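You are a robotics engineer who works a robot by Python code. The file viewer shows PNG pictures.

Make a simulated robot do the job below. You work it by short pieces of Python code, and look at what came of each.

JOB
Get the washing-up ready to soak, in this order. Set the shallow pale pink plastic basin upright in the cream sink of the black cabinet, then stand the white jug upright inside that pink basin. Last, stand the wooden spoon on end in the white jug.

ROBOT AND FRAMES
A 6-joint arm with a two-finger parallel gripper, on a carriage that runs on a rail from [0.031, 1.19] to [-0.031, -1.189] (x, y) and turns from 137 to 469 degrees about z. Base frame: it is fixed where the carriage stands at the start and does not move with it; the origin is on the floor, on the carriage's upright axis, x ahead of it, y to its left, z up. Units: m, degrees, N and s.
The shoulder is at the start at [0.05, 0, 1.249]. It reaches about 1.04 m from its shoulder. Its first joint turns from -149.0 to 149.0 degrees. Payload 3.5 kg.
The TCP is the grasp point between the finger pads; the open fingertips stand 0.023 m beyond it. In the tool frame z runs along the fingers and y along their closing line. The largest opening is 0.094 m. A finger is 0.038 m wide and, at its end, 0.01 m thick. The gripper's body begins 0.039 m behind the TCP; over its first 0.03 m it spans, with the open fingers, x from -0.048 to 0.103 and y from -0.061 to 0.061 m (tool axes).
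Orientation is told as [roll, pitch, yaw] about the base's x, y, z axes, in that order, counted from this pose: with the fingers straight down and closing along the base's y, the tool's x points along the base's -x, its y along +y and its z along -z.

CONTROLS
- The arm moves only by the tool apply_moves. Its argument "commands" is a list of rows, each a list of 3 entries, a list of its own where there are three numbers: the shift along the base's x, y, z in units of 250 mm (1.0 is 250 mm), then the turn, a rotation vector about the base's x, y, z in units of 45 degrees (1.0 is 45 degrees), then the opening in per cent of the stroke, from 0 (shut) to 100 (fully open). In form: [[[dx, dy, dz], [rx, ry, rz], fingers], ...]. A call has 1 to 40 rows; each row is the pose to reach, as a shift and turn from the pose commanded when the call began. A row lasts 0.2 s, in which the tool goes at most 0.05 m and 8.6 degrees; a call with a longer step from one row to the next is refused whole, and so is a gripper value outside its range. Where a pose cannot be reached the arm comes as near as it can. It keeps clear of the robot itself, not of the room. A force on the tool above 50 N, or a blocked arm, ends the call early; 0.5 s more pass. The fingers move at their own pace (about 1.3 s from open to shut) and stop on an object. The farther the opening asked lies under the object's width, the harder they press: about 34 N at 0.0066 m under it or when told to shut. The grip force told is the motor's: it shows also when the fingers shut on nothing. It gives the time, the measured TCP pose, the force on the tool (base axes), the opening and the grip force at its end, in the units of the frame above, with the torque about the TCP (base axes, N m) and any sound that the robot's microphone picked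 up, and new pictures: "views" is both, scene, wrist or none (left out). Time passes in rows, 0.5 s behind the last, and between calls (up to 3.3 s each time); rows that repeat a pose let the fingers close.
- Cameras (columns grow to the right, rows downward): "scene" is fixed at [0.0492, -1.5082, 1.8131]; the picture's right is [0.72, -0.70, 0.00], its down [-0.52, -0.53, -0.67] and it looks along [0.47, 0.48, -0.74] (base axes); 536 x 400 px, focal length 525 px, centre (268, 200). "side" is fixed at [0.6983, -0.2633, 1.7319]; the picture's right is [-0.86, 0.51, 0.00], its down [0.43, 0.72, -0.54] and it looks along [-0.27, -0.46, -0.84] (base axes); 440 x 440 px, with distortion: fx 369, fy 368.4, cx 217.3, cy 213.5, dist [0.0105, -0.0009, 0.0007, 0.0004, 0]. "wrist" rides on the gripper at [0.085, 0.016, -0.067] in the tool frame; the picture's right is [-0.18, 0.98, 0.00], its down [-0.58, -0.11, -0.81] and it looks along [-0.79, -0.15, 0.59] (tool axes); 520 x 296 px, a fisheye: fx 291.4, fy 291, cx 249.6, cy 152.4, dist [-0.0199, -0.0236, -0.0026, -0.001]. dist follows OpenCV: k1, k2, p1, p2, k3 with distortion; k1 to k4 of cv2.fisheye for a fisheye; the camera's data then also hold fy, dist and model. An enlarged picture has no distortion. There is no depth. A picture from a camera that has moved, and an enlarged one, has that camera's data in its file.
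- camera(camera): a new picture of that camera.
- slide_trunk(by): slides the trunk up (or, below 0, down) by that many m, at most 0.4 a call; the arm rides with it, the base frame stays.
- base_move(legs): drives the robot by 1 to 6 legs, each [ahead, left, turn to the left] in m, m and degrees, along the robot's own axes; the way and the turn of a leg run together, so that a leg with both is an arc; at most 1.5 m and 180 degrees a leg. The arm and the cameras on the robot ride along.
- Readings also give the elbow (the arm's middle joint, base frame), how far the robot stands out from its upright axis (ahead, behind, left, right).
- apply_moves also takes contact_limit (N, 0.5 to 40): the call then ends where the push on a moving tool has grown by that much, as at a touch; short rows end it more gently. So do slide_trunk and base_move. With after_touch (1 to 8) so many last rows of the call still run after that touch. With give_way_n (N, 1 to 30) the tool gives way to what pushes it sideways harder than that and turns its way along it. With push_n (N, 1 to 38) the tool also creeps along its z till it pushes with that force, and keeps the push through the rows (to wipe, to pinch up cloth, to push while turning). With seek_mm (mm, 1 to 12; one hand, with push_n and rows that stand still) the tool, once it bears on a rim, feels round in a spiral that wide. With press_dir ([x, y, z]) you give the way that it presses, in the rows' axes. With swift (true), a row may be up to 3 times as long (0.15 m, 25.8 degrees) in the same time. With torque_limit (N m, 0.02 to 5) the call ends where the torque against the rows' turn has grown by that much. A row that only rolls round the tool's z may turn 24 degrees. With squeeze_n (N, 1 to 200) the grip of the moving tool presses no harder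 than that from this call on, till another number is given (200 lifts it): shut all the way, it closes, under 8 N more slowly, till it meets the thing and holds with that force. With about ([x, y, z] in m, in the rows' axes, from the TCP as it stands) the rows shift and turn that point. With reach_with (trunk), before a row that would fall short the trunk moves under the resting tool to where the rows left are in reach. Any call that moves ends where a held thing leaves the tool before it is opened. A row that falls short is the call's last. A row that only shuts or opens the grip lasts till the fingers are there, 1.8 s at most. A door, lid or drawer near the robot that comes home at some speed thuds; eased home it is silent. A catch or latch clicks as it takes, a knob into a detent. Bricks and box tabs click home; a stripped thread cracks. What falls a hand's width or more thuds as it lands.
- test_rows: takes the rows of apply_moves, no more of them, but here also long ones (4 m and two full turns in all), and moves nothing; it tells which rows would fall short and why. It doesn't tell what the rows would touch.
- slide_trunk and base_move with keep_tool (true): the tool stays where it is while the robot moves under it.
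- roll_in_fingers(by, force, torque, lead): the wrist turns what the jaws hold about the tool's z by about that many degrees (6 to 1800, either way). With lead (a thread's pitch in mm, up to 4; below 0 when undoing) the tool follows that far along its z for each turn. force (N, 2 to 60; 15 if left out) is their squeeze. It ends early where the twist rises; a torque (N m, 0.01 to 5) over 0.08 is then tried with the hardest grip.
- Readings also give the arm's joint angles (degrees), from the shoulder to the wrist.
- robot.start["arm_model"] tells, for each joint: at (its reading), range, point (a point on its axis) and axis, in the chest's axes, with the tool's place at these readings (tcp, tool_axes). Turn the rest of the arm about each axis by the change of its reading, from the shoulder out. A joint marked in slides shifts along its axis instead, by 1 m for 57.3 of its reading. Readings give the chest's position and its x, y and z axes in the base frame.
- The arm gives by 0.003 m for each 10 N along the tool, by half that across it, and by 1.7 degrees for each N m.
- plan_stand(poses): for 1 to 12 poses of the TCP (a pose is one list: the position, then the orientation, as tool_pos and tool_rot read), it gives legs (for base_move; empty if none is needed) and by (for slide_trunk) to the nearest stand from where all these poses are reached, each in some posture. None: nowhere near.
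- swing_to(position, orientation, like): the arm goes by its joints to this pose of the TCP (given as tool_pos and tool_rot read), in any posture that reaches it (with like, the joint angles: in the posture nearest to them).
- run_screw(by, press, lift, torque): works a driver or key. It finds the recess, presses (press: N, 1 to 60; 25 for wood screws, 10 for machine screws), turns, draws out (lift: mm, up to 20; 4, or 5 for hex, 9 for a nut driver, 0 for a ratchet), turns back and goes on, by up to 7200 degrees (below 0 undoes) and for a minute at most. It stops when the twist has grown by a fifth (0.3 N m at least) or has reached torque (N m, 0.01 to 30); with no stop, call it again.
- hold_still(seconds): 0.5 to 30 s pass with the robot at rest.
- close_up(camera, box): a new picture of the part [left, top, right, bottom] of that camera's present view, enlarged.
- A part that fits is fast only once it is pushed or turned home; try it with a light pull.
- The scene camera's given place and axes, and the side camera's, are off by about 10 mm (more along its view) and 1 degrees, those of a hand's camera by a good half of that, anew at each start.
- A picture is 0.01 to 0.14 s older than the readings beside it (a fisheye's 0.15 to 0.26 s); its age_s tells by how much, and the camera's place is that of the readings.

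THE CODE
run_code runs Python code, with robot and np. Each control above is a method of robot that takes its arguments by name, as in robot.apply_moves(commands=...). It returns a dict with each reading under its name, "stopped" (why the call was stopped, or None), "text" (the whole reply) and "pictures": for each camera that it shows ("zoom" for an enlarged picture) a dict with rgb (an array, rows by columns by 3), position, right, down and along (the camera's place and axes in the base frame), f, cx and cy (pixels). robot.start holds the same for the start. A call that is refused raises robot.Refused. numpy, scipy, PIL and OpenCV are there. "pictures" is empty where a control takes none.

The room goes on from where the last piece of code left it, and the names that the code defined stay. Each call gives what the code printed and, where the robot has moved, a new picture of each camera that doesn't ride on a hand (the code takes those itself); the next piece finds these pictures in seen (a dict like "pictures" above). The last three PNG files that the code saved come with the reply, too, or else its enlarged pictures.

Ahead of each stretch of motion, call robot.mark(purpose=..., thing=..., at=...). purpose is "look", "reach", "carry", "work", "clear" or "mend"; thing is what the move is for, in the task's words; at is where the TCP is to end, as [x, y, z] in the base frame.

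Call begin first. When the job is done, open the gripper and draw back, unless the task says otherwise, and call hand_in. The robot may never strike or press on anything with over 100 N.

Request:
begin()

```text
The code runs in /workdir/runs/start0.
time: 0.0
tool_pos: [0.1318, -0.5567, 1.0768]
tool_rot: [0.0, 0.0, 0.0]
wrist_force: [-0.6, -0.7, 0.2]
torque: [-0.01, 0.03, 0.01]
width: 0.0939
grip_force: 0.1
joint angles: [81.7, 0.0, 4.7, 4.7, 0.0, -90.0, -81.7]
elbow: [0.1151, -0.4555, 1.2511]
trunk travel left (down, up): [-0.774, 0.196]
robot x, y, heading: [0.0022, 0.0003, 0.4]
stands out: [0.219, 0.219, 1.403, 1.402]
chest position: [0.0006, -0.0002, 1.2492]
chest axes: [[1.0, 0.0, 0.0], [0.0, 1.0, 0.0], [0.0, 0.0, 1.0]]
at 0 s; pictures: scene, side
```

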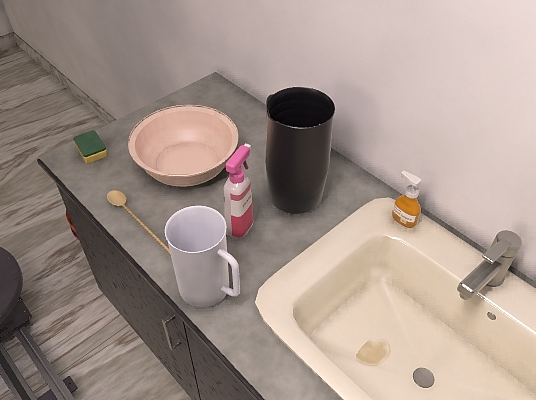

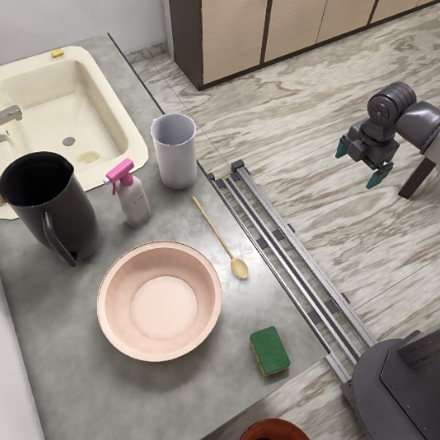

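```python
import json
s=robot.start
for k,v in s.items():
    if k!='pictures': print(k, v)
for k,p in s['pictures'].items():
    print(k,{a:(b.shape if a=='rgb' else b) for a,b in p.items()})
w=robot.camera(camera='wrist')
p=w['pictures']['wrist']
print({a:(b.shape if a=='rgb' else b) for a,b in p.items()})
from PIL import Image
Image.fromarray(p['rgb']).save('w0.png')
for n in ['scene','side']:
    im=Image.fromarray(s['pictures'][n]['rgb']); im.resize((im.width*2,im.height*2),Image.LANCZOS).save(n+'0.png')
```

```text
stopped None
text time: 0.0
tool_pos: [0.1318, -0.5567, 1.0768]
tool_rot: [0.0, 0.0, 0.0]
wrist_force: [-0.6, -0.7, 0.2]
torque: [-0.01, 0.03, 0.01]
width: 0.0939
grip_force: 0.1
joint angles: [81.7, 0.0, 4.7, 4.7, 0.0, -90.0, -81.7]
elbow: [0.1151, -0.4555, 1.2511]
trunk travel left (down, up): [-0.774, 0.196]
robot x, y, heading: [0.0022, 0.0003, 0.4]
stands out: [0.219, 0.219, 1.403, 1.402]
chest position: [0.0006, -0.0002, 1.2492]
chest axes: [[1.0, 0.0, 0.0], [0.0, 1.0, 0.0], [0.0, 0.0, 1.0]]
time 0.0
tool_pos [0.1318, -0.5567, 1.0768]
tool_rot [0.0, 0.0, 0.0]
wrist_force [-0.6, -0.7, 0.2]
torque [-0.01, 0.03, 0.01]
width 0.0939
grip_force 0.1
joint angles [81.7, 0.0, 4.7, 4.7, 0.0, -90.0, -81.7]
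elbow [0.1151, -0.4555, 1.2511]
trunk travel left (down, up) [-0.774, 0.196]
robot x, y, heading [0.0022, 0.0003, 0.4]
stands out [0.219, 0.219, 1.403, 1.402]
chest position [0.0006, -0.0002, 1.2492]
chest axes [[1.0, 0.0, 0.0], [0.0, 1.0, 0.0], [0.0, 0.0, 1.0]]
arm_model {'at': [81.74, 0.0, 4.65, 4.65, -0.01, -89.99, -81.73], 'range': [[-147.0, 147.0], [0.0, 0.0], [0.0, 14.0], [0.0, 14.0], [-164.0, 164.0], [-115.0, 115.0], [-172.0, 172.0]], 'point': [[0.05, 0.0, -0.11], [0.05, 0.0, 0.0], [0.1019, -0.3575, 0.0], [0.1165, -0.4576, 0.0], [0.1165, -0.4576, 0.0], [0.1308, -0.5566, 0.0], [0.1308, -0.5566, -0.065]], 'axis': [[0.0, 0.0, -1.0], [0.0, 0.0, 0.0], [0.1438, -0.9896, 0.0], [0.1438, -0.9896, 0.0], [0.1438, -0.9896, 0.0], [-0.9896, -0.1438, 0.0002], [-0.0002, -0.0002, -1.0]], 'slides': [False, False, True, True, False, False, False], 'tcp': [0.1308, -0.5566, -0.172], 'tool_axes': [[-1.0, 0.0001, 0.0002], [0.0001, 1.0, -0.0002], [-0.0002, -0.0002, -1.0]]}
scene {'position': array([ 0.0492, -1.5082,  1.8131]), 'right': array([ 0.7167, -0.6973,  0.    ]), 'down': array([-0.5163, -0.5306, -0.6722]), 'along': array([ 0.4688,  0.4818, -0.7404]), 'f': 525.4, 'cx': 268.0, 'cy': 200.0, 'age_s': 0.088, 'rgb': (400, 536, 3)}
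wrist {'position': array([ 0.0451, -0.5399,  1.1431]), 'right': array([ 1.843e-01,  9.829e-01, -3.000e-04]), 'down': array([ 0.5815, -0.1088,  0.8063]), 'along': array([ 0.7925, -0.1488, -0.5915]), 'f': 291.4, 'cx': 249.6, 'cy': 152.4, 'fy': 291.0, 'dist': array([-0.0199, -0.0236, -0.0026, -0.001 ]), 'model': 'fisheye', 'age_s': 0.223, 'rgb': (296, 520, 3)}
side {'position': array([ 0.6983, -0.2633,  1.7319]), 'right': array([-0.8585,  0.5129,  0.    ]), 'down': array([ 0.4331,  0.725 , -0.5355]), 'along': array([-0.2746, -0.4597, -0.8445]), 'f': 369.0, 'cx': 217.3, 'cy': 213.5, 'fy': 368.4, 'dist': array([ 0.0105, -0.0009,  0.0007,  0.0004,  0.    ]), 'model': 'radial', 'age_s': 0.09, 'rgb': (440, 440, 3)}
{'position': array([ 0.0451, -0.5399,  1.1431]), 'right': array([ 1.843e-01,  9.829e-01, -3.000e-04]), 'down': array([ 0.5815, -0.1088,  0.8063]), 'along': array([ 0.7925, -0.1488, -0.5915]), 'f': 291.4, 'cx': 249.6, 'cy': 152.4, 'fy': 291.0, 'dist': array([-0.0199, -0.0236, -0.0026, -0.001 ]), 'model': 'fisheye', 'age_s': 0.223, 'rgb': (296, 520, 3)}
at 0 s; pictures: w0.png, scene0.png, side0.png
```

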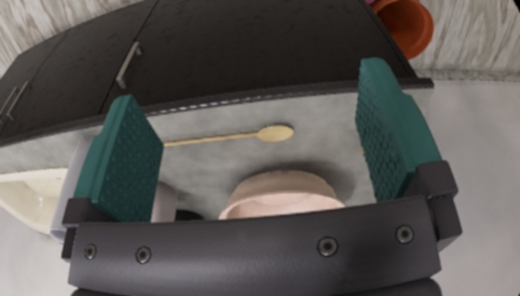

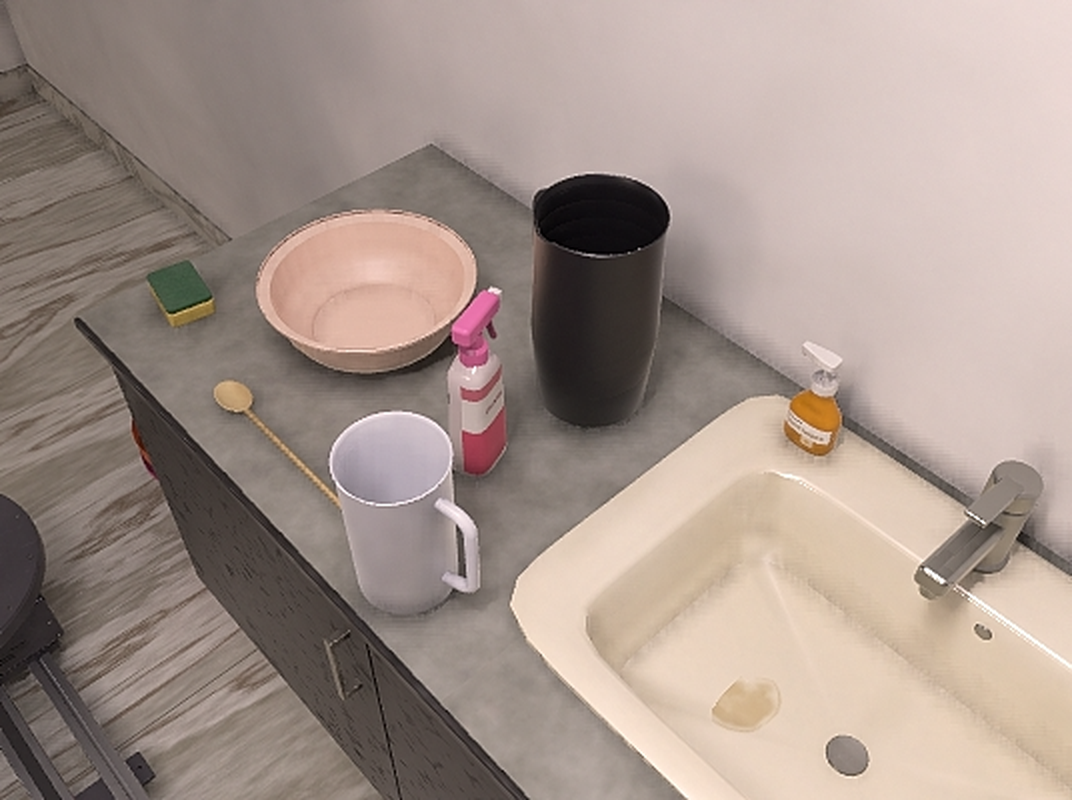

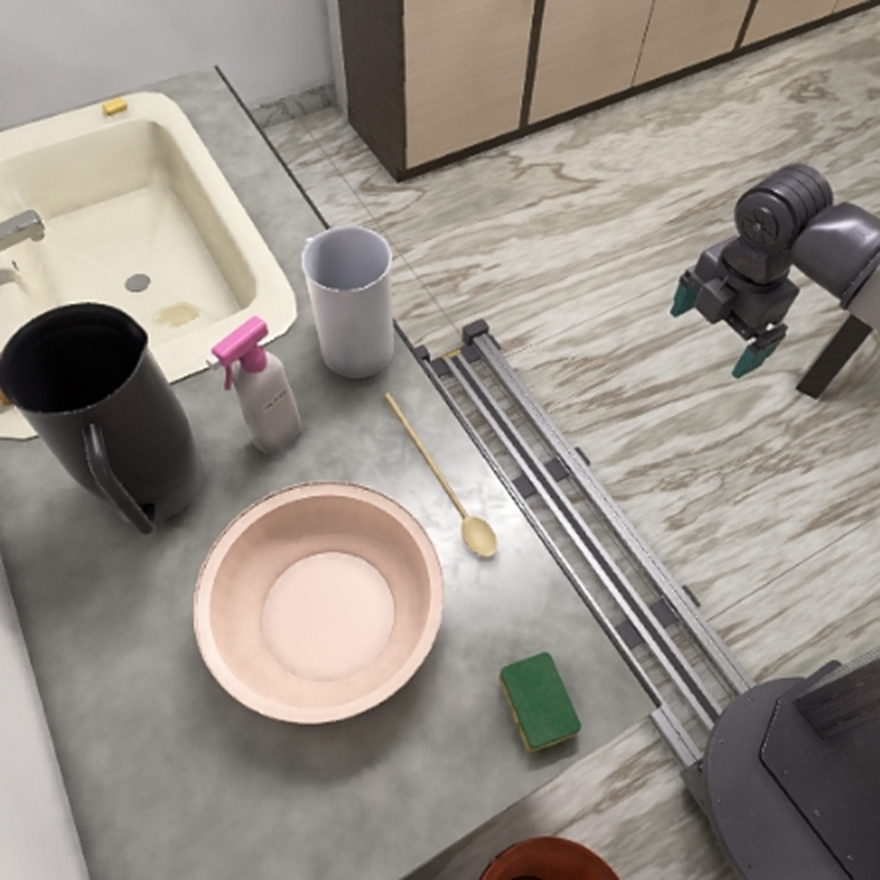

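```python
import cv2
Z={}
def zoom(cam,box,name):
    r=robot.close_up(camera=cam,box=box); p=r['pictures']['zoom']; Z[name]=p
    Image.fromarray(p['rgb']).save(name+'.png')
    print(name,{a:(b.shape if a=='rgb' else b) for a,b in p.items()})
    return p
zoom('scene',[110,85,260,200],'sc_basin')
zoom('side',[85,225,235,375],'sd_basin')
zoom('scene',[140,195,265,320],'sc_jug')
```

```text
sc_basin {'position': array([ 0.0492, -1.5082,  1.8131]), 'right': array([ 0.7167, -0.6973,  0.    ]), 'down': array([-0.5163, -0.5306, -0.6722]), 'along': array([ 0.4688,  0.4818, -0.7404]), 'f': 1827.4, 'cx': 556.7, 'cy': 400.0, 'age_s': 0.088, 'rgb': (400, 536, 3)}
sd_basin {'position': array([ 0.6983, -0.2633,  1.7319]), 'right': array([-0.8585,  0.5129,  0.    ]), 'down': array([ 0.4331,  0.725 , -0.5355]), 'along': array([-0.2746, -0.4597, -0.8445]), 'f': 1083.3, 'cx': 388.0, 'cy': -33.7, 'age_s': 0.09, 'rgb': (440, 440, 3)}
sc_jug {'position': array([ 0.0492, -1.5082,  1.8131]), 'right': array([ 0.7167, -0.6973,  0.    ]), 'down': array([-0.5163, -0.5306, -0.6722]), 'along': array([ 0.4688,  0.4818, -0.7404]), 'f': 1681.2, 'cx': 477.6, 'cy': 16.0, 'age_s': 0.088, 'rgb': (400, 536, 3)}
at 0 s; pictures: sc_basin.png, sd_basin.png, sc_jug.png
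```

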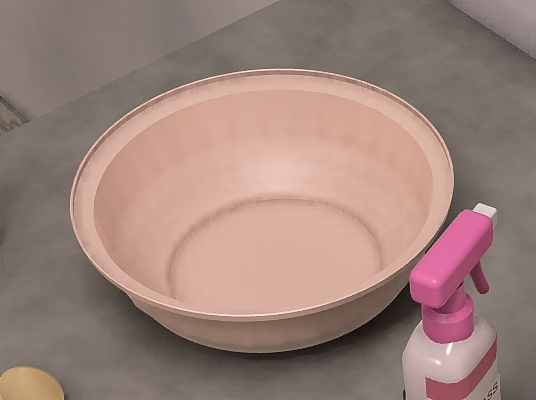

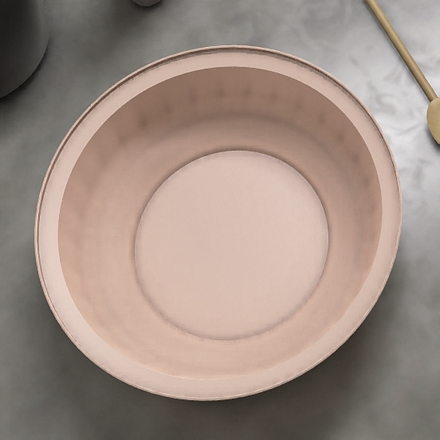

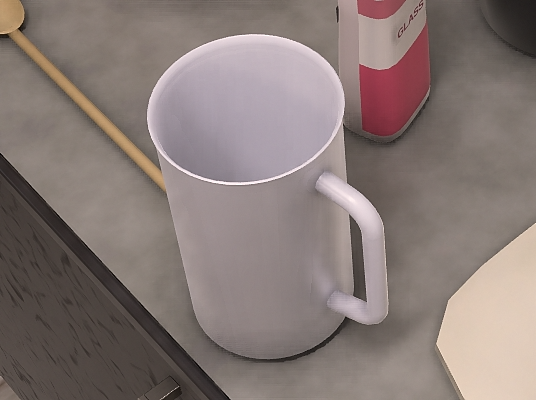

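```python
zoom('side',[0,30,170,200],'sd_sink')
zoom('side',[130,100,220,200],'sd_jug')
zoom('side',[175,185,275,290],'sd_spoon')
```

```text
sd_sink {'position': array([ 0.6983, -0.2633,  1.7319]), 'right': array([-0.8585,  0.5129,  0.    ]), 'down': array([ 0.4331,  0.725 , -0.5355]), 'along': array([-0.2746, -0.4597, -0.8445]), 'f': 954.8, 'cx': 561.4, 'cy': 474.8, 'age_s': 0.09, 'rgb': (440, 440, 3)}
sd_jug {'position': array([ 0.6983, -0.2633,  1.7319]), 'right': array([-0.8585,  0.5129,  0.    ]), 'down': array([ 0.4331,  0.725 , -0.5355]), 'along': array([-0.2746, -0.4597, -0.8445]), 'f': 1620.4, 'cx': 405.5, 'cy': 499.1, 'age_s': 0.09, 'rgb': (440, 440, 3)}
sd_spoon {'position': array([ 0.6983, -0.2633,  1.7319]), 'right': array([-0.8585,  0.5129,  0.    ]), 'down': array([ 0.4331,  0.725 , -0.5355]), 'along': array([-0.2746, -0.4597, -0.8445]), 'f': 1544.4, 'cx': 187.7, 'cy': 119.4, 'age_s': 0.09, 'rgb': (440, 440, 3)}
at 0 s; pictures: sd_sink.png, sd_jug.png, sd_spoon.png
```

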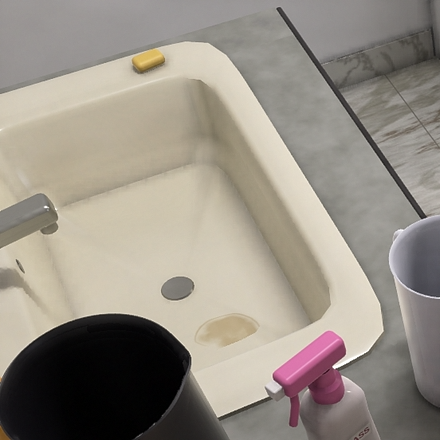

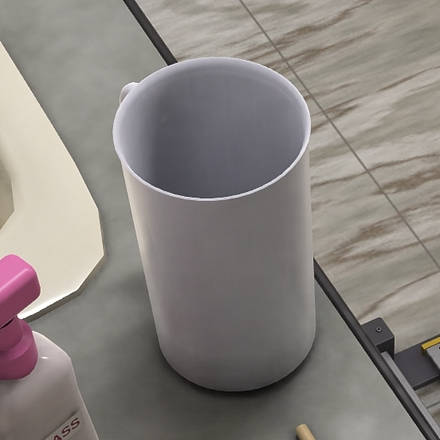

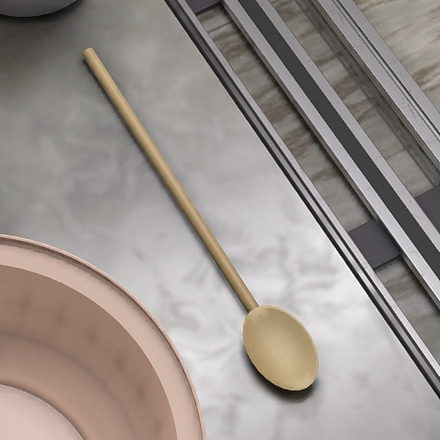

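```python
zoom('scene',[25,115,175,230],'sc_sponge')
zoom('side',[230,300,345,415],'sd_sponge')
zoom('scene',[245,180,536,400],'sc_sink')
```

```text
sc_sponge {'position': array([ 0.0492, -1.5082,  1.8131]), 'right': array([ 0.7167, -0.6973,  0.    ]), 'down': array([-0.5163, -0.5306, -0.6722]), 'along': array([ 0.4688,  0.4818, -0.7404]), 'f': 1827.4, 'cx': 852.3, 'cy': 295.7, 'age_s': 0.088, 'rgb': (400, 536, 3)}
sd_sponge {'position': array([ 0.6983, -0.2633,  1.7319]), 'right': array([-0.8585,  0.5129,  0.    ]), 'down': array([ 0.4331,  0.725 , -0.5355]), 'along': array([-0.2746, -0.4597, -0.8445]), 'f': 1414.9, 'cx': -48.3, 'cy': -331.0, 'age_s': 0.09, 'rgb': (440, 440, 3)}
sc_sink {'position': array([ 0.0492, -1.5082,  1.8131]), 'right': array([ 0.7167, -0.6973,  0.    ]), 'down': array([-0.5163, -0.5306, -0.6722]), 'along': array([ 0.4688,  0.4818, -0.7404]), 'f': 955.2, 'cx': 48.7, 'cy': 36.4, 'age_s': 0.088, 'rgb': (400, 536, 3)}
at 0 s; pictures: sc_sponge.png, sd_sponge.png, sc_sink.png
```

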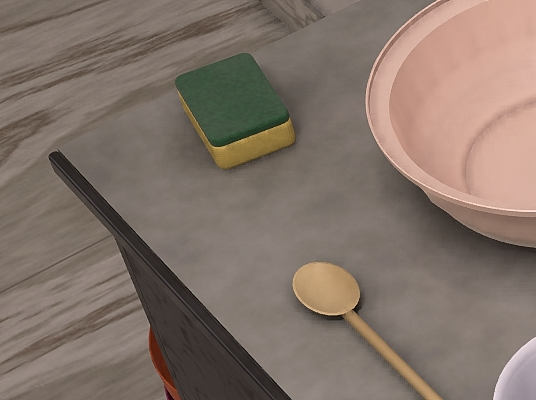

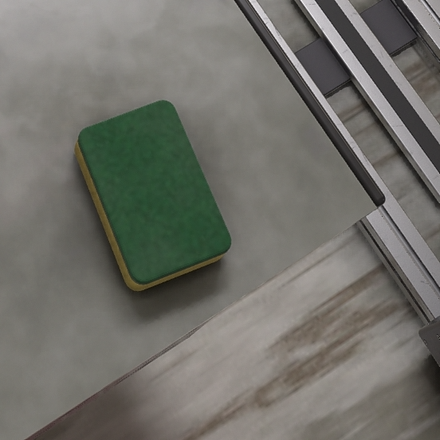

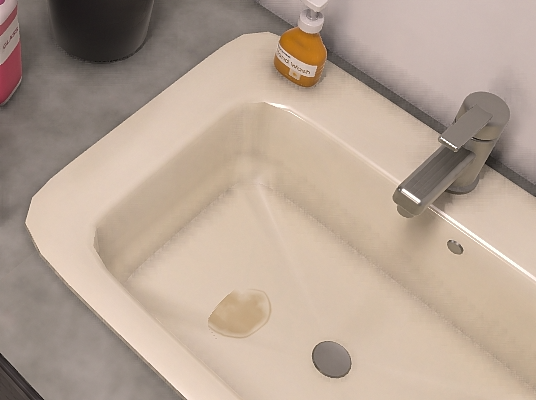

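```python
def ray(p,u,v):
    fy=p.get('fy',p['f'])
    if 'dist' in p and p.get('model') is not None:
        K=np.array([[p['f'],0,p['cx']],[0,fy,p['cy']],[0,0,1.]])
        pts=np.array([[[u,v]]],float)
        if p['model']=='fisheye': x,y=cv2.fisheye.undistortPoints(pts,K,np.array(p['dist'],float))[0,0]
        else: x,y=cv2.undistortPoints(pts,K,np.array(p['dist'],float))[0,0]
    else: x,y=(u-p['cx'])/p['f'],(v-p['cy'])/fy
    d=x*np.array(p['right'])+y*np.array(p['down'])+np.array(p['along'])
    return np.array(p['position'],float),d/np.linalg.norm(d)
def proj(p,P):
    P=np.atleast_2d(P).astype(float)-p['position']
    c=np.stack([P@p['right'],P@p['down'],P@p['along']],1)
    fy=p.get('fy',p['f'])
    K=np.array([[p['f'],0,p['cx']],[0,fy,p['cy']],[0,0,1.]])
    if p.get('model')=='fisheye':
        r=np.hypot(c[:,0],c[:,1]); th=np.arctan2(r,c[:,2]); k=p['dist']
        td=th*(1+k[0]*th**2+k[1]*th**4+k[2]*th**6+k[3]*th**8)
        return np.stack([p['f']*td*c[:,0]/r+p['cx'],fy*td*c[:,1]/r+p['cy']],1)
    d=np.array(p['dist'],float) if p.get('model') else np.zeros(5)
    return cv2.projectPoints(c.reshape(-1,1,3),np.zeros(3),np.zeros(3),K,d)[0].reshape(-1,2)
def tri(*rs):
    A=np.zeros((3,3));b=np.zeros(3)
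    for o,d in rs:
        M=np.eye(3)-np.outer(d,d);A+=M;b+=M@o
    X=np.linalg.solve(A,b)
    return X,[float(np.linalg.norm(np.cross(X-o,d))) for o,d in rs]
def onz(p,u,v,z):
    o,d=ray(p,u,v);return o+d*(z-o[2])/d[2]
np.set_printoptions(precision=4,suppress=True)
Z['w0']=w['pictures']['wrist'];Z['scene']=s['pictures']['scene'];Z['side']=s['pictures']['side']
pairs={
'drain':[('sc_sink',331.5,359),('sd_sink',177.5,288)],
'stain':[('sc_sink',240,313),('sd_sink',227,329)],
'spoonbowl':[('sc_sponge',326.5,288),('sd_spoon',281,347),('w0',276,133.5)],
'spoonneck':[('sc_sponge',348,314),('sd_spoon',252,308),('w0',257,135)],
'counter corner':[('sc_sponge',54,154),('sd_sponge',380,202),('w0',432,83)],
'sp1':[('sc_sponge',177,79),('sd_sponge',229,249)],
'sp2':[('sc_sponge',249,54),('sd_sponge',137,283)],
'sp3':[('sc_sponge',289,116),('sd_sponge',79,133)],
'sp4':[('sc_sponge',215,144),('sd_sponge',169,101)],
'aerator':[('sc_sink',406,213),('sd_sink',49,230)],
'overflow':[('sc_sink',455,247),('sd_sink',20,266)],
'jugtop':[('sc_jug',246.5,109),('sd_jug',212,129)],
'basintop':[('sc_basin',262,191),('sd_basin',219,222)],
}
for k,v in pairs.items():
    X,e=tri(*[ray(Z[n],a,b) for n,a,b in v]);print(k,X,np.round(e,4))
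```

```text
drain [ 0.6633 -1.4013  0.6763] [0.018 0.018]
stain [ 0.6283 -1.2854  0.6794] [0.0176 0.0176]
spoonbowl [ 0.4265 -0.5748  0.8138] [0.0175 0.0137 0.012 ]
spoonneck [ 0.4259 -0.6077  0.8124] [0.0194 0.0152 0.0119]
counter corner [ 0.3543 -0.2867  0.7985] [0.0161 0.0129 0.0085]
sp1 [ 0.4586 -0.3107  0.8196] [0.0133 0.0133]
sp2 [ 0.5179 -0.3236  0.8199] [0.0129 0.0129]
sp3 [ 0.4992 -0.4145  0.8218] [0.0131 0.0131]
sp4 [ 0.4388 -0.4021  0.8212] [0.0128 0.0128]
aerator [ 0.7758 -1.3778  0.8618] [0.0179 0.0179]
overflow [ 0.8367 -1.4342  0.7806] [0.0178 0.0178]
jugtop [ 0.4153 -0.9451  1.0076] [0.013 0.013]
basintop [ 0.6502 -0.5827  0.8706] [0.0158 0.0158]
at 0 s; pictures: none, as the robot has not moved
```

```python
zoom('side',[325,75,440,195],'sd_grip')
zoom('wrist',[150,80,330,230],'w0_mid')
zoom('wrist',[340,20,480,130],'w0_r')
```

```text
sd_grip {'position': array([ 0.6983, -0.2633,  1.7319]), 'right': array([-0.8585,  0.5129,  0.    ]), 'down': array([ 0.4331,  0.725 , -0.5355]), 'along': array([-0.2746, -0.4597, -0.8445]), 'f': 1352.8, 'cx': -383.6, 'cy': 507.7, 'age_s': 0.09, 'rgb': (440, 440, 3)}
w0_mid {'position': array([ 0.0451, -0.5399,  1.1431]), 'right': array([ 0.1843,  0.9829, -0.0003]), 'down': array([ 0.5815, -0.1088,  0.8063]), 'along': array([ 0.7925, -0.1488, -0.5915]), 'f': 789.5, 'cx': 289.5, 'cy': 251.9, 'age_s': 0.223, 'rgb': (520, 520, 3)}
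w0_r {'position': array([ 0.0451, -0.5399,  1.1431]), 'right': array([ 0.1843,  0.9829, -0.0003]), 'down': array([ 0.5815, -0.1088,  0.8063]), 'along': array([ 0.7925, -0.1488, -0.5915]), 'f': 584.2, 'cx': -188.4, 'cy': 486.8, 'age_s': 0.223, 'rgb': (520, 520, 3)}
at 0 s; pictures: sd_grip.png, w0_mid.png, w0_r.png
```

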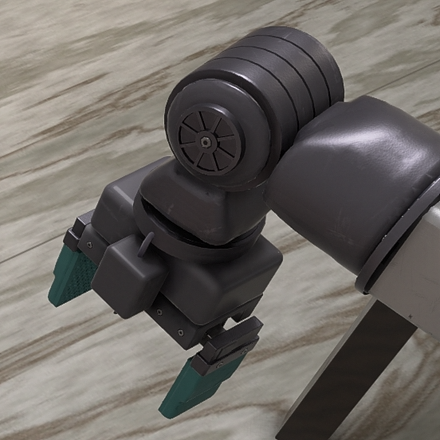

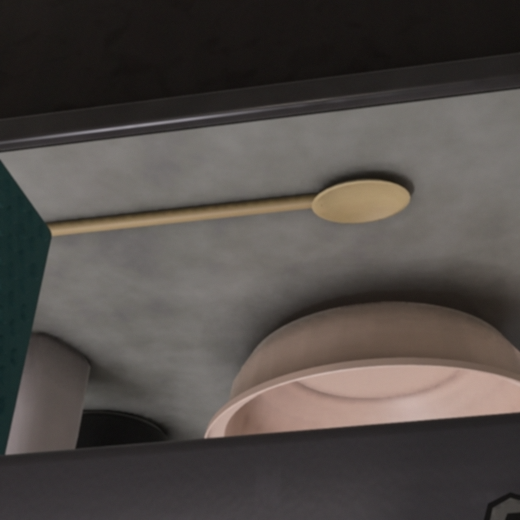

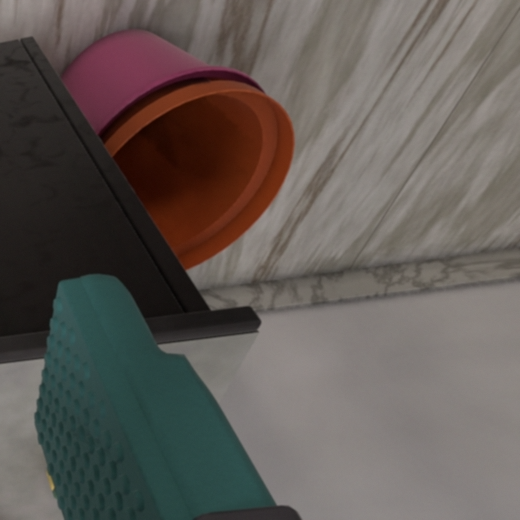

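```python
zoom('wrist',[0,20,200,250],'w0_l')
zoom('scene',[0,240,215,400],'sc_rail')
zoom('side',[190,150,440,440],'sd_rail')
```

```text
w0_l {'position': array([ 0.0451, -0.5399,  1.1431]), 'right': array([ 0.1843,  0.9829, -0.0003]), 'down': array([ 0.5815, -0.1088,  0.8063]), 'along': array([ 0.7925, -0.1488, -0.5915]), 'f': 404.1, 'cx': 586.3, 'cy': 309.7, 'age_s': 0.223, 'rgb': (520, 520, 3)}
sc_rail {'position': array([ 0.0492, -1.5082,  1.8131]), 'right': array([ 0.7167, -0.6973,  0.    ]), 'down': array([-0.5163, -0.5306, -0.6722]), 'along': array([ 0.4688,  0.4818, -0.7404]), 'f': 1309.8, 'cx': 668.1, 'cy': -98.6, 'age_s': 0.088, 'rgb': (400, 536, 3)}
sd_rail {'position': array([ 0.6983, -0.2633,  1.7319]), 'right': array([-0.8585,  0.5129,  0.    ]), 'down': array([ 0.4331,  0.725 , -0.5355]), 'along': array([-0.2746, -0.4597, -0.8445]), 'f': 561.2, 'cx': 94.6, 'cy': 96.6, 'age_s': 0.09, 'rgb': (440, 440, 3)}
at 0 s; pictures: w0_l.png, sc_rail.png, sd_rail.png
```

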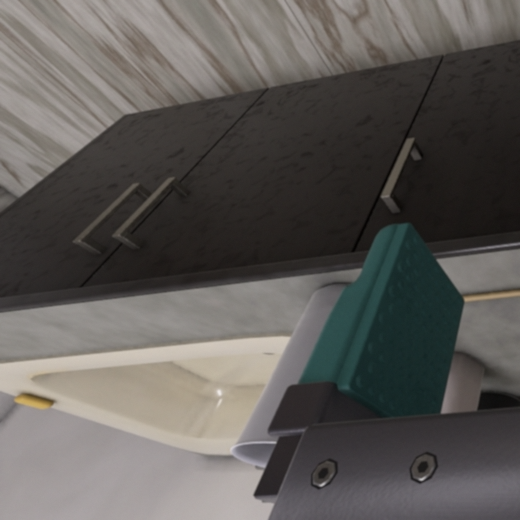

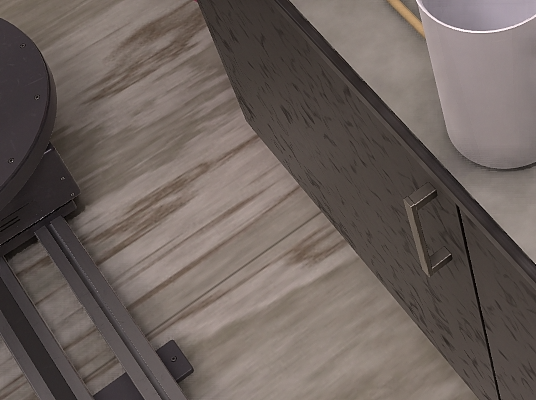

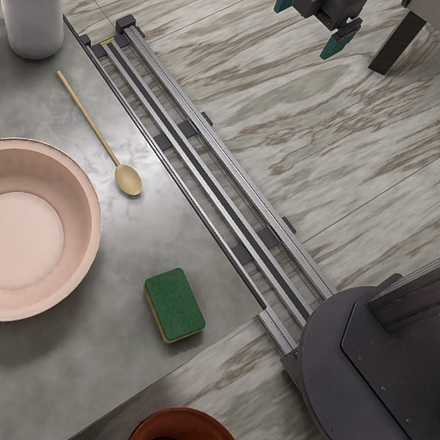

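```python
from scipy.spatial.transform import Rotation as Rot
R0=np.diag([-1.,1,-1])
def toolR(rot): return Rot.from_euler('xyz',rot,degrees=True).as_matrix()@R0
def rpy(R): return Rot.from_matrix(R@R0.T).as_euler('xyz',degrees=True)
T0=np.array(s['tool_pos']);RT0=toolR(s['tool_rot'])
def overlay(p,curves,name,sc=2,pts=None):
    im=cv2.resize(np.ascontiguousarray(p['rgb']),None,fx=sc,fy=sc,interpolation=cv2.INTER_CUBIC)
    cols=[(255,0,0),(0,255,0),(0,120,255),(255,255,0),(255,0,255),(0,255,255)]
    for i,c in enumerate(curves):
        uv=(proj(p,c)+0.5)*sc-0.5
        uv=np.clip(uv,-5000,5000)
        if len(uv)==1: cv2.circle(im,tuple(int(x) for x in np.round(uv[0])),3,cols[i%6],1)
        else: cv2.polylines(im,[np.round(uv*8).astype(np.int32)],False,cols[i%6],1,cv2.LINE_AA,3)
    Image.fromarray(im).save(name+'.png')
def tipcurves(T,R,wd):
    cs=[]
    for sg in (1,-1):
        q=np.array([[x,sg*y,0.023] for x,y in [(-.019,wd/2),(.019,wd/2),(.019,wd/2+.01),(-.019,wd/2+.01),(-.019,wd/2)]])
        cs.append(T+q@R.T)
    return cs
zoom('side',[330,125,402,197],'sd_fing')
overlay(Z['sd_fing'],tipcurves(T0,RT0,.094),'o1')
overlay(Z['w0'],tipcurves(T0,RT0,.094),'o2')
```

```text
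sd_fing {'position': array([ 0.6983, -0.2633,  1.7319]), 'right': array([-0.8585,  0.5129,  0.    ]), 'down': array([ 0.4331,  0.725 , -0.5355]), 'along': array([-0.2746, -0.4597, -0.8445]), 'f': 2253.1, 'cx': -685.7, 'cy': 540.9, 'age_s': 0.09, 'rgb': (440, 440, 3)}
at 0 s; pictures: sd_fing.png, o1.png, o2.png
```

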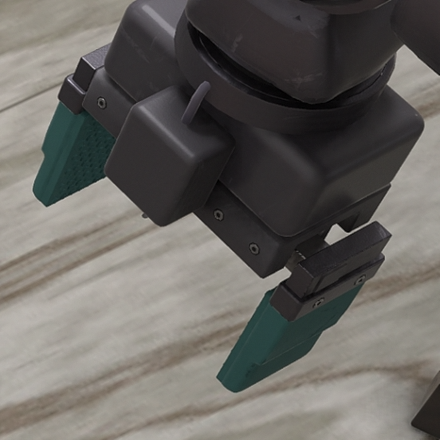

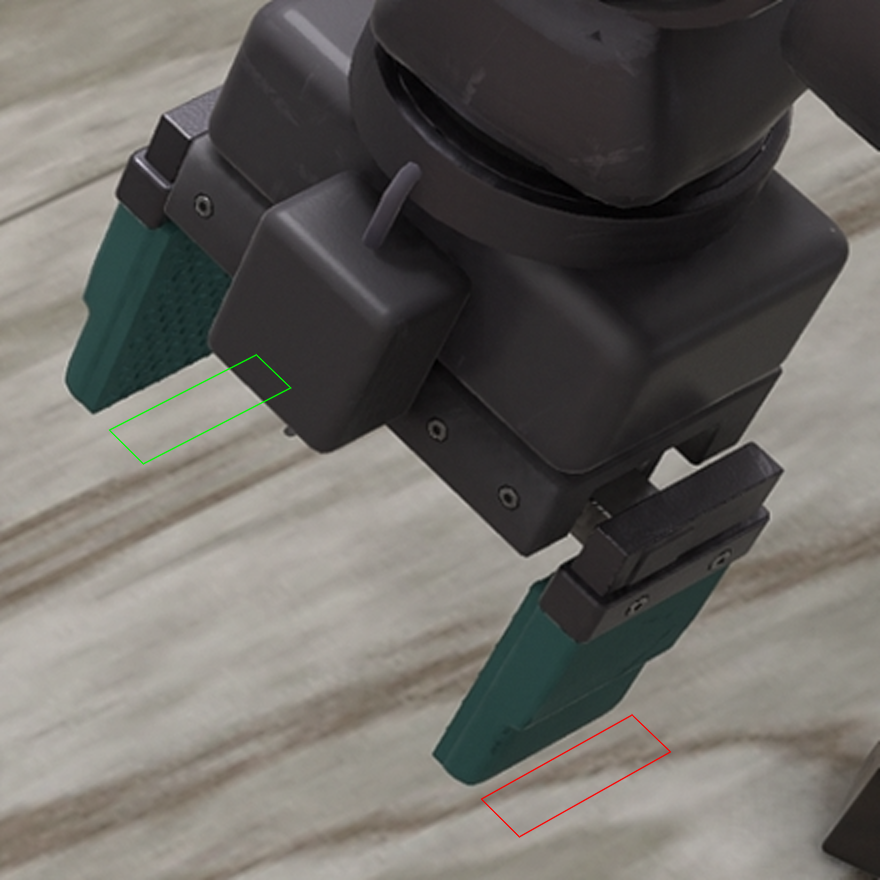

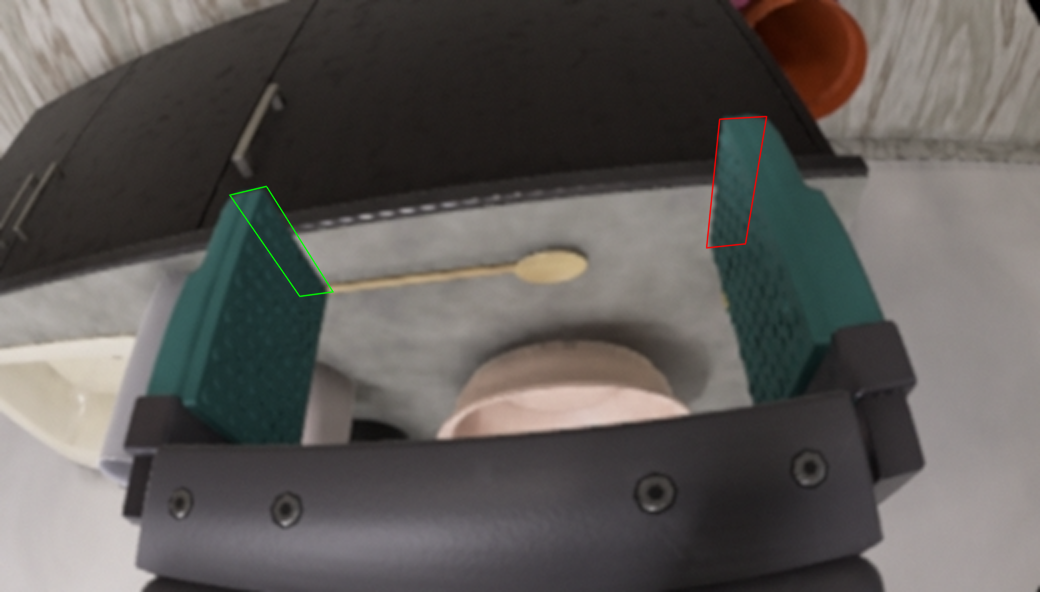

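```python
from scipy.optimize import least_squares
def camof(n):
    return 'scene' if n.startswith('sc') else 'side' if (n.startswith('sd') or n.startswith('side')) else 'wrist'
CAL={'scene':np.zeros(6),'side':np.zeros(6),'wrist':np.zeros(6)}
def corr(p,c):
    q=dict(p);M=np.stack([p['right'],p['down'],p['along']],1)
    U,_,Vt=np.linalg.svd(M);M=U@Vt
    q['position']=p['position']+M@c[:3];M2=M@Rot.from_rotvec(c[3:]).as_matrix()
    q['right'],q['down'],q['along']=M2.T;return q
def C(n,cal=None): return corr(Z[n],(cal or CAL)[camof(n)])
pts={
'drain':[('sc_sink',331.5,359),('sd_sink',177.5,288)],
'stain':[('sc_sink',240,313),('sd_sink',227,329)],
'spoonbowl':[('sc_sponge',326.5,288),('sd_spoon',281,347),('w0_mid',362,201.5)],
'spoonneck':[('sc_sponge',348,314),('sd_spoon',252,308),('w0_mid',313,202)],
'corner':[('sc_sponge',55,153),('sd_sponge',379,203),('w0_r',257,327)],
'sp1':[('sc_sponge',177,79),('sd_sponge',229,249)],
'sp2':[('sc_sponge',249,54),('sd_sponge',137,283)],
'sp3':[('sc_sponge',289,116),('sd_sponge',79,133)],
'sp4':[('sc_sponge',215,144),('sd_sponge',169,101)],
'aerator':[('sc_sink',406,213),('sd_sink',49,230)],
'overflow':[('sc_sink',455,247),('sd_sink',20,266)],
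'h_top':[('sc_rail',410,202),('w0_l',388,197)],
'h_topbase':[('sc_rail',433,191),('w0_l',397,211)],
'h_bot':[('sc_rail',427,273),('w0_l',411,139)],
'soap':[('sd_sink',148,60),('w0_l',34,402)],
}
known=[('sd_fing',433/2,754/2,T0+RT0@[-.019,.047,.023]),('sd_fing',94/2,413/2,T0+RT0@[-.019,-.047,.023]),
('w0',329/2,291/2,T0+RT0@[-.019,-.047,.023]),('w0',264/2,189/2,T0+RT0@[.019,-.047,.023]),
('w0',722/2,120/2,T0+RT0@[.019,.047,.023]),('w0',712/2,247/2,T0+RT0@[-.019,.047,.023])]
# circles: name -> list of (pic,[(u,v)...]) horizontal circles
circ={
'basin':[('sc_basin',[(70,208),(76,176),(100,140),(140,106),(200,79),(280,68),(350,79),(410,108),(445,146),(454,180),(447,218),(400,270),(340,303),(250,317),(170,307),(110,278),(80,243)]),
         ('sd_basin',[(35,243),(42,190),(75,125),(130,76),(180,53),(230,45),(290,56),(350,92),(388,145),(403,215),(390,275),(350,338),(280,386),(210,400),(140,389),(80,350),(45,295)])],
'jug':[('sc_jug',[(147,117),(155,85),(190,51),(250,34),(305,46),(335,73),(345,103),(335,140),(295,172),(238,185),(185,172),(156,147)]),
       ('sd_jug',[(113,132),(122,102),(160,70),(218,57),(270,68),(300,94),(311,127),(300,160),(262,189),(208,201),(155,189),(122,162)])],
}
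def refine_edges(n,uv,win=4):
    # snap to the strongest radial gradient near an ellipse fitted to the points
    g=cv2.GaussianBlur(Z[n]['rgb'].astype(np.float32),(0,0),0.7).mean(2)
    (cx,cy),(a,b),an=cv2.fitEllipse(np.array(uv,np.float32));an=np.radians(an);out=[]
    from scipy.ndimage import map_coordinates
    for t in np.linspace(0,2*np.pi,48,endpoint=False):
        Rm=np.array([[np.cos(an),-np.sin(an)],[np.sin(an),np.cos(an)]])
        p0=np.array([cx,cy])+Rm@[a/2*np.cos(t),b/2*np.sin(t)];nn=Rm@[np.cos(t)/a,np.sin(t)/b];nn/=np.linalg.norm(nn)
        ss=np.arange(-win,win+.01,.25);v=map_coordinates(g,[(p0[1]+ss*nn[1]),(p0[0]+ss*nn[0])],order=1)
        d=-np.gradient(v);i=np.argmax(d);out.append(p0+ss[i]*nn)
    return np.array(out)
circ={k:[(n,refine_edges(n,uv,3)) for n,uv in v] for k,v in circ.items()}
cinit={'basin':[.65,-.58,.87,.145],'jug':[.415,-.945,1.0,.06]}
def BA(verbose=True):
    names=list(pts);cn=list(circ)
    X0=[tri(*[ray(C(n),a,b) for n,a,b in pts[k]])[0] for k in names]
    x0=np.concatenate([CAL['scene'],CAL['side'],CAL['wrist']]+X0+[cinit[k] for k in cn])
    sig={'scene':np.array([.008,.008,.014,.012,.012,.012]),'side':np.array([.008,.008,.014,.012,.012,.012]),'wrist':np.array([.004,.004,.006,.007,.007,.007])}
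    def f(x):
        cal={'scene':x[:6],'side':x[6:12],'wrist':x[12:18]};r=[cal[k]/sig[k] for k in cal];cc={}
        def G(n):
            if n not in cc: cc[n]=C(n,cal)
            return cc[n]
        for i,k in enumerate(names):
            X=x[18+3*i:21+3*i]
            for n,a,b in pts[k]: r.append((proj(G(n),X)[0]-[a,b])/max(1.0,Z[n]['f']*.0012))
        for n,a,b,X in known: r.append((proj(G(n),X)[0]-[a,b])/(3.0))
        o=18+3*len(names)
        for i,k in enumerate(cn):
            c=x[o+4*i:o+4*i+4]
            for n,uv in circ[k]:
                P=np.array([onz(G(n),a,b,c[2]) for a,b in uv]);r.append((np.hypot(P[:,0]-c[0],P[:,1]-c[1])-c[3])/.0015)
        for fn in extra: r.append(fn(G,dict(zip(names,x[18:o].reshape(-1,3)))))
        return np.concatenate(r)
    res=least_squares(f,x0,loss='soft_l1',f_scale=1.5,x_scale=.01);x=res.x
    CAL.update(scene=x[:6],side=x[6:12],wrist=x[12:18])
    cov=np.linalg.inv(res.jac.T@res.jac);sd=np.sqrt(np.diag(cov))
    print('cost',res.cost)
    for k in CAL: print(k,CAL[k][:3],np.degrees(CAL[k][3:]))
    out={}
    for i,k in enumerate(names):
        out[k]=x[18+3*i:21+3*i]
        if verbose: print(k,out[k],'sd',sd[18+3*i:21+3*i],[np.round(proj(C(n),out[k])[0]-[a,b],1).tolist() for n,a,b in pts[k]])
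    o=18+3*len(names)
    for i,k in enumerate(cn): out[k]=x[o+4*i:o+4*i+4];cinit[k]=out[k];print(k,out[k],sd[o+4*i:o+4*i+4])
    for n,a,b,X in known: print('known',n,np.round(proj(C(n),X)[0]-[a,b],1))
    return out
extra=[]
W=BA()
```

```text
cost 36.93358334215807
scene [-0.001  -0.008   0.0233] [ 0.7512  0.4025 -0.1458]
side [-0.0003  0.0032  0.0021] [-0.4338  0.6347 -0.0465]
wrist [-0.0009 -0.0005  0.0012] [-0.0115  0.0577  0.2605]
drain [ 0.6692 -1.3766  0.684 ] sd [0.0056 0.0079 0.0053] [[-0.1, 0.1], [-0.1, -0.0]]
stain [ 0.6354 -1.2622  0.6877] sd [0.0051 0.0069 0.005 ] [[-0.1, 0.0], [-0.1, -0.0]]
spoonbowl [ 0.4357 -0.5665  0.8178] sd [0.0028 0.0018 0.0032] [[-1.1, 0.2], [-0.2, 0.7], [-0.2, 0.1]]
spoonneck [ 0.4345 -0.5982  0.8144] sd [0.0029 0.0019 0.0033] [[1.2, 0.9], [3.4, 2.1], [-0.5, 0.5]]
corner [ 0.3684 -0.2778  0.8054] sd [0.0028 0.0025 0.0035] [[-0.3, -0.7], [-0.9, -0.3], [0.2, -0.2]]
sp1 [ 0.4724 -0.3027  0.8358] sd [0.0034 0.0026 0.0037] [[-0.0, 0.0], [-0.0, 0.0]]
sp2 [ 0.5303 -0.3157  0.8363] sd [0.0037 0.0027 0.0037] [[-1.0, 0.1], [-0.4, 0.1]]
sp3 [ 0.5116 -0.4046  0.8367] sd [0.0035 0.0023 0.0036] [[-1.1, 0.1], [-0.5, 0.1]]
sp4 [ 0.4524 -0.392   0.836 ] sd [0.0031 0.0022 0.0036] [[-1.4, 0.1], [-0.7, 0.1]]
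aerator [ 0.7788 -1.3558  0.8675] sd [0.006  0.0079 0.004 ] [[0.8, -0.5], [0.9, 0.2]]
overflow [ 0.8389 -1.4108  0.7874] sd [0.0066 0.0085 0.0046] [[-0.1, 0.1], [-0.2, -0.0]]
h_top [ 0.341  -0.8685  0.6941] sd [0.0028 0.0035 0.0044] [[-0.1, 0.1], [0.0, 0.1]]
h_topbase [ 0.366  -0.8719  0.6913] sd [0.003  0.0036 0.0045] [[0.5, -1.2], [-0.4, -0.7]]
h_bot [ 0.338  -0.8702  0.5578] sd [0.0032 0.0038 0.0057] [[-0.2, 0.3], [0.1, 0.2]]
soap [ 0.5555 -1.6932  0.8281] sd [0.006  0.0124 0.0063] [[0.1, -0.6], [0.3, -0.2]]
basin [ 0.6553 -0.577   0.8957  0.1442] [0.0041 0.0026 0.0027 0.0012]
jug [ 0.4263 -0.9273  1.0146  0.0598] [0.0028 0.0037 0.0023 0.0005]
known sd_fing [-1.6 -2.6]
known sd_fing [0.2 0.4]
known w0 [2.3 1.1]
known w0 [ 1.1 -1. ]
known w0 [ 1. -1.]
known w0 [-0.9  0.2]
at 0 s; pictures: none, as the robot has not moved
```

```python
def ortho(n,z,xr,yr,res=0.001):
    p=C(n);xs=np.arange(xr[1],xr[0],-res);ys=np.arange(yr[1],yr[0],-res)
    X,Y=np.meshgrid(xs,ys,indexing='ij');P=np.stack([X.ravel(),Y.ravel(),np.full(X.size,z)],1)
    uv=proj(p,P).astype(np.float32).reshape(X.shape+(2,))
    im=cv2.remap(np.ascontiguousarray(p['rgb']),uv[...,0],uv[...,1],cv2.INTER_CUBIC)
    for x in np.arange(np.ceil(xr[0]*10)/10,xr[1],.1):
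        r=int(round((xr[1]-x)/res));cv2.line(im,(0,r),(im.shape[1],r),(0,200,255),1);cv2.putText(im,'%.1f'%x,(2,r-2),0,.4,(255,0,0))
    for y in np.arange(np.ceil(yr[0]*10)/10,yr[1],.1):
        c=int(round((yr[1]-y)/res));cv2.line(im,(c,0),(c,im.shape[0]),(0,200,255),1);cv2.putText(im,'%.1f'%y,(c+2,12),0,.4,(255,0,0))
    return im
a=ortho('sc_sink',.82,(.3,1.0),(-1.85,-.95));b=ortho('sd_sink',.82,(.3,1.0),(-1.85,-.95))
Image.fromarray(a).save('o1.png');Image.fromarray(b).save('o2.png')
def T(*v):
    X,e=tri(*[ray(C(n),a,b) for n,a,b in v]);return X,np.round(e,4)
print('sink outer corner',T(('sc_sink',26,223),('sd_sink',383,331)),T(('sc_sink',32,198),('sd_sink',368,352)))
print('sink inner corner',T(('sc_sink',95,246),('sd_sink',330,305)))
print('spout tip',T(('sc_sink',407,192),('sd_sink',46,202)))
print('spoon tip',onz(C('sd_spoon'),88,50,.811),'neck',onz(C('sd_spoon'),252,308,.813),'bowl end',onz(C('sd_spoon'),305,388,.818))
print('bowl sides',onz(C('sd_spoon'),253,364,.818),onz(C('sd_spoon'),309,333,.818))
print('spray top',T(('scene',238,156),('side',120,168)))
print('black jug top',T(('scene',300,107),('side',37,178)))
print('jug handle top',T(('sc_jug',365,205),('sd_jug',128,88)))
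zoom('scene',[440,215,536,330],'sc_tap')
```

```text
sink outer corner (array([ 0.4786, -1.0385,  0.815 ]), array([0.0002, 0.0002])) (array([ 0.5085, -1.0178,  0.8146]), array([0., 0.]))
sink inner corner (array([ 0.517 , -1.1157,  0.8106]), array([0.0005, 0.0005]))
spout tip (array([ 0.766 , -1.3483,  0.9137]), array([0.0008, 0.0008]))
spoon tip [ 0.4269 -0.8342  0.811 ] neck [ 0.4352 -0.6011  0.813 ] bowl end [ 0.4376 -0.5358  0.818 ]
bowl sides [ 0.4569 -0.5662  0.818 ] [ 0.4147 -0.5657  0.818 ]
spray top (array([ 0.6051, -0.8527,  1.0417]), array([0.0011, 0.0011]))
black jug top (array([ 0.7747, -0.8726,  1.0936]), array([0.0005, 0.0005]))
jug handle top (array([ 0.4442, -1.0145,  0.9821]), array([0.0003, 0.0003]))
sc_tap {'position': array([ 0.0492, -1.5082,  1.8131]), 'right': array([ 0.7167, -0.6973,  0.    ]), 'down': array([-0.5163, -0.5306, -0.6722]), 'along': array([ 0.4688,  0.4818, -0.7404]), 'f': 1827.4, 'cx': -396.2, 'cy': -52.2, 'age_s': 0.088, 'rgb': (400, 536, 3)}
at 0 s; pictures: o1.png, o2.png, sc_tap.png
```

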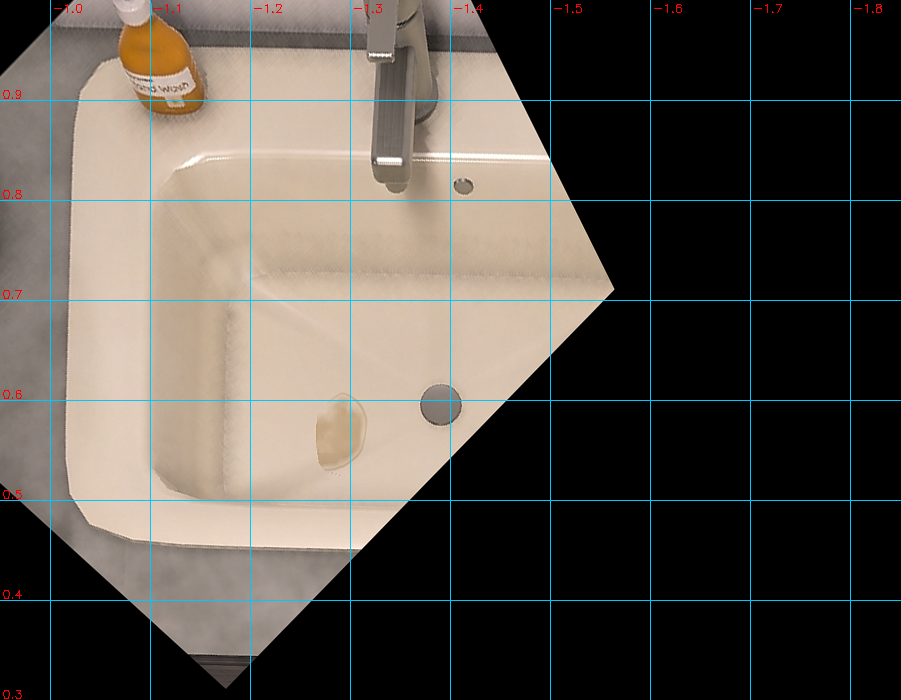

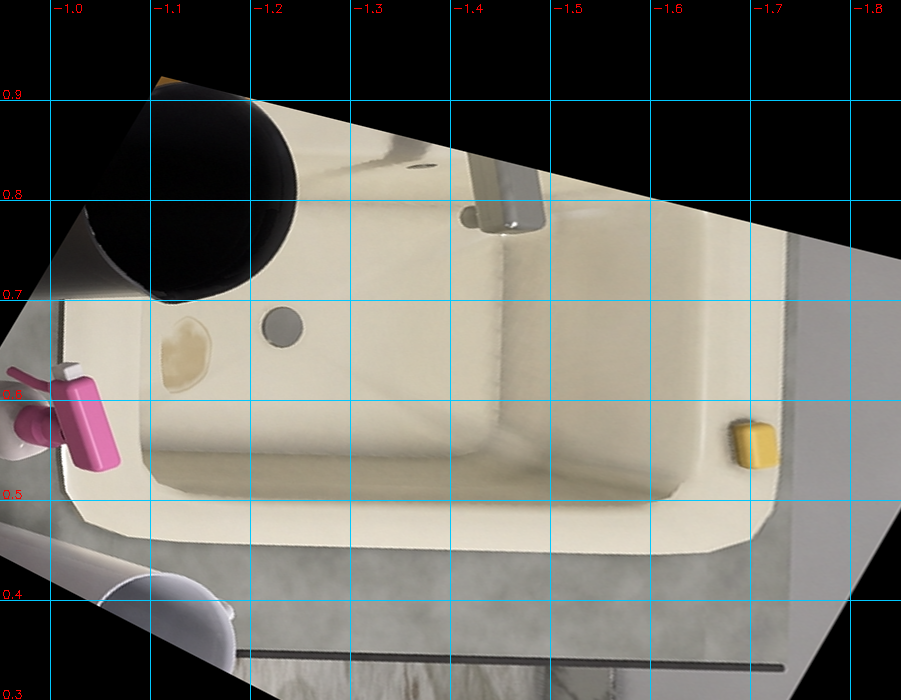

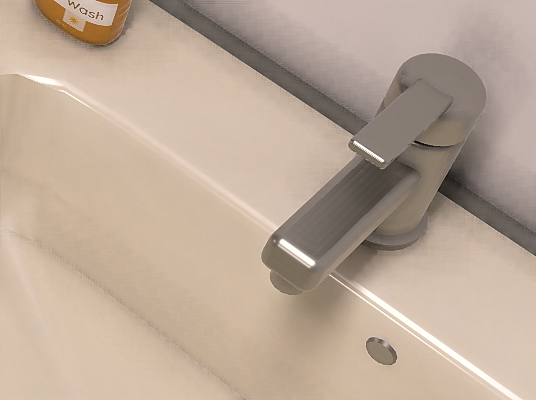

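```python
def fitcirc(obs,c0):
    def f(c):
        r=[]
        for n,uv in obs:
            P=np.array([onz(C(n),a,b,c[2]) for a,b in uv]);r.append(np.hypot(P[:,0]-c[0],P[:,1]-c[1])-c[3])
        return np.concatenate(r)
    res=least_squares(f,c0);return res.x,np.abs(res.fun).max()
print('inner corner',fitcirc([('sc_basin',[(94,207),(105,168),(150,124),(210,98),(280,89),(350,101),(405,133),(431,180),(420,228)]),('sd_basin',[(58,240),(70,175),(110,115),(170,77),(228,66),(290,79),(345,117),(376,175),(381,225)])],[.655,-.577,.885,.127]))
print('floor',fitcirc([('sc_basin',[(169,277),(180,245),(220,212),(280,198),(335,207),(370,232),(382,262)]),('sd_basin',[(135,248),(150,198),(190,161),(237,150),(285,163),(318,198),(329,240),(315,290),(275,328),(225,339),(175,323),(145,290)])],[.655,-.577,.81,.08]))
def circle(c,r,z,n=72):
    t=np.linspace(0,2*np.pi,n+1);return np.stack([c[0]+r*np.cos(t),c[1]+r*np.sin(t),np.full(n+1,z)],1)
B=W['basin']
prof=[(.144,.896),(.129,.884),(.124,.86),(.118,.84),(.105,.82),(.085,.806)]
overlay(C('w0_mid'),[circle(B,r,z) for r,z in prof],'o1')
overlay(C('sc_basin'),[circle(B,r,z) for r,z in prof],'o2')
J=W['jug']
overlay(C('sc_jug'),[circle(J,.06,J[2]),circle(J,.055,.806)],'o3')
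print('leg',onz(C('side'),404,196,0),'end wall',onz(C('side'),150,58,0),'far cabinet',onz(C('side'),200,90,0),onz(C('side'),430,5,0))
print('back wall',onz(C('scene'),216,72,.805),onz(C('scene'),380,185,.805))
for rows in ([[[0,0,-.8],[0,0,0],100]],[[[0,0,.5],[0,0,0],100]],[[[2.09,.44,-.8],[-35/45,0,0],50]]):
    print(robot.test_rows(commands=rows)['text'])
```

```text
inner corner (array([ 0.6545, -0.5782,  0.8884,  0.1277]), np.float64(0.0018831720334237523))
floor (array([ 0.6547, -0.5782,  0.8107,  0.0831]), np.float64(0.001684033441530411))
leg [-0.8489 -0.7315  0.    ] end wall [-0.1497 -2.6047  0.    ] far cabinet [-0.2947 -2.1072  0.    ] [-2.5213 -2.0463  0.    ]
back wall [ 1.0026 -0.2931  0.805 ] [ 0.9711 -1.0017  0.805 ]
would fall short: row 1 (row 1: the arm can't take that pose from this posture; short by 0.199 m and 0.0 degrees; the last pose is in reach with the trunk moved by -0.2 m; with reach_with the robot looks for a place from which the rows are in reach)
would fall short: row 1 (row 1: the arm can't take that pose from this posture; short by 0.126 m and 0.0 degrees; no clear posture reaches the last pose from here; with reach_with the robot looks for a place from which the rows are in reach)
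would fall short: row 1 (row 1: the arm can't take that pose from this posture; short by 0.566 m and 35.0 degrees; no clear posture reaches the last pose from here; with reach_with the robot looks for a place from which the rows are in reach)
at 0 s; pictures: scene, side, o1.png, o2.png, o3.png
```

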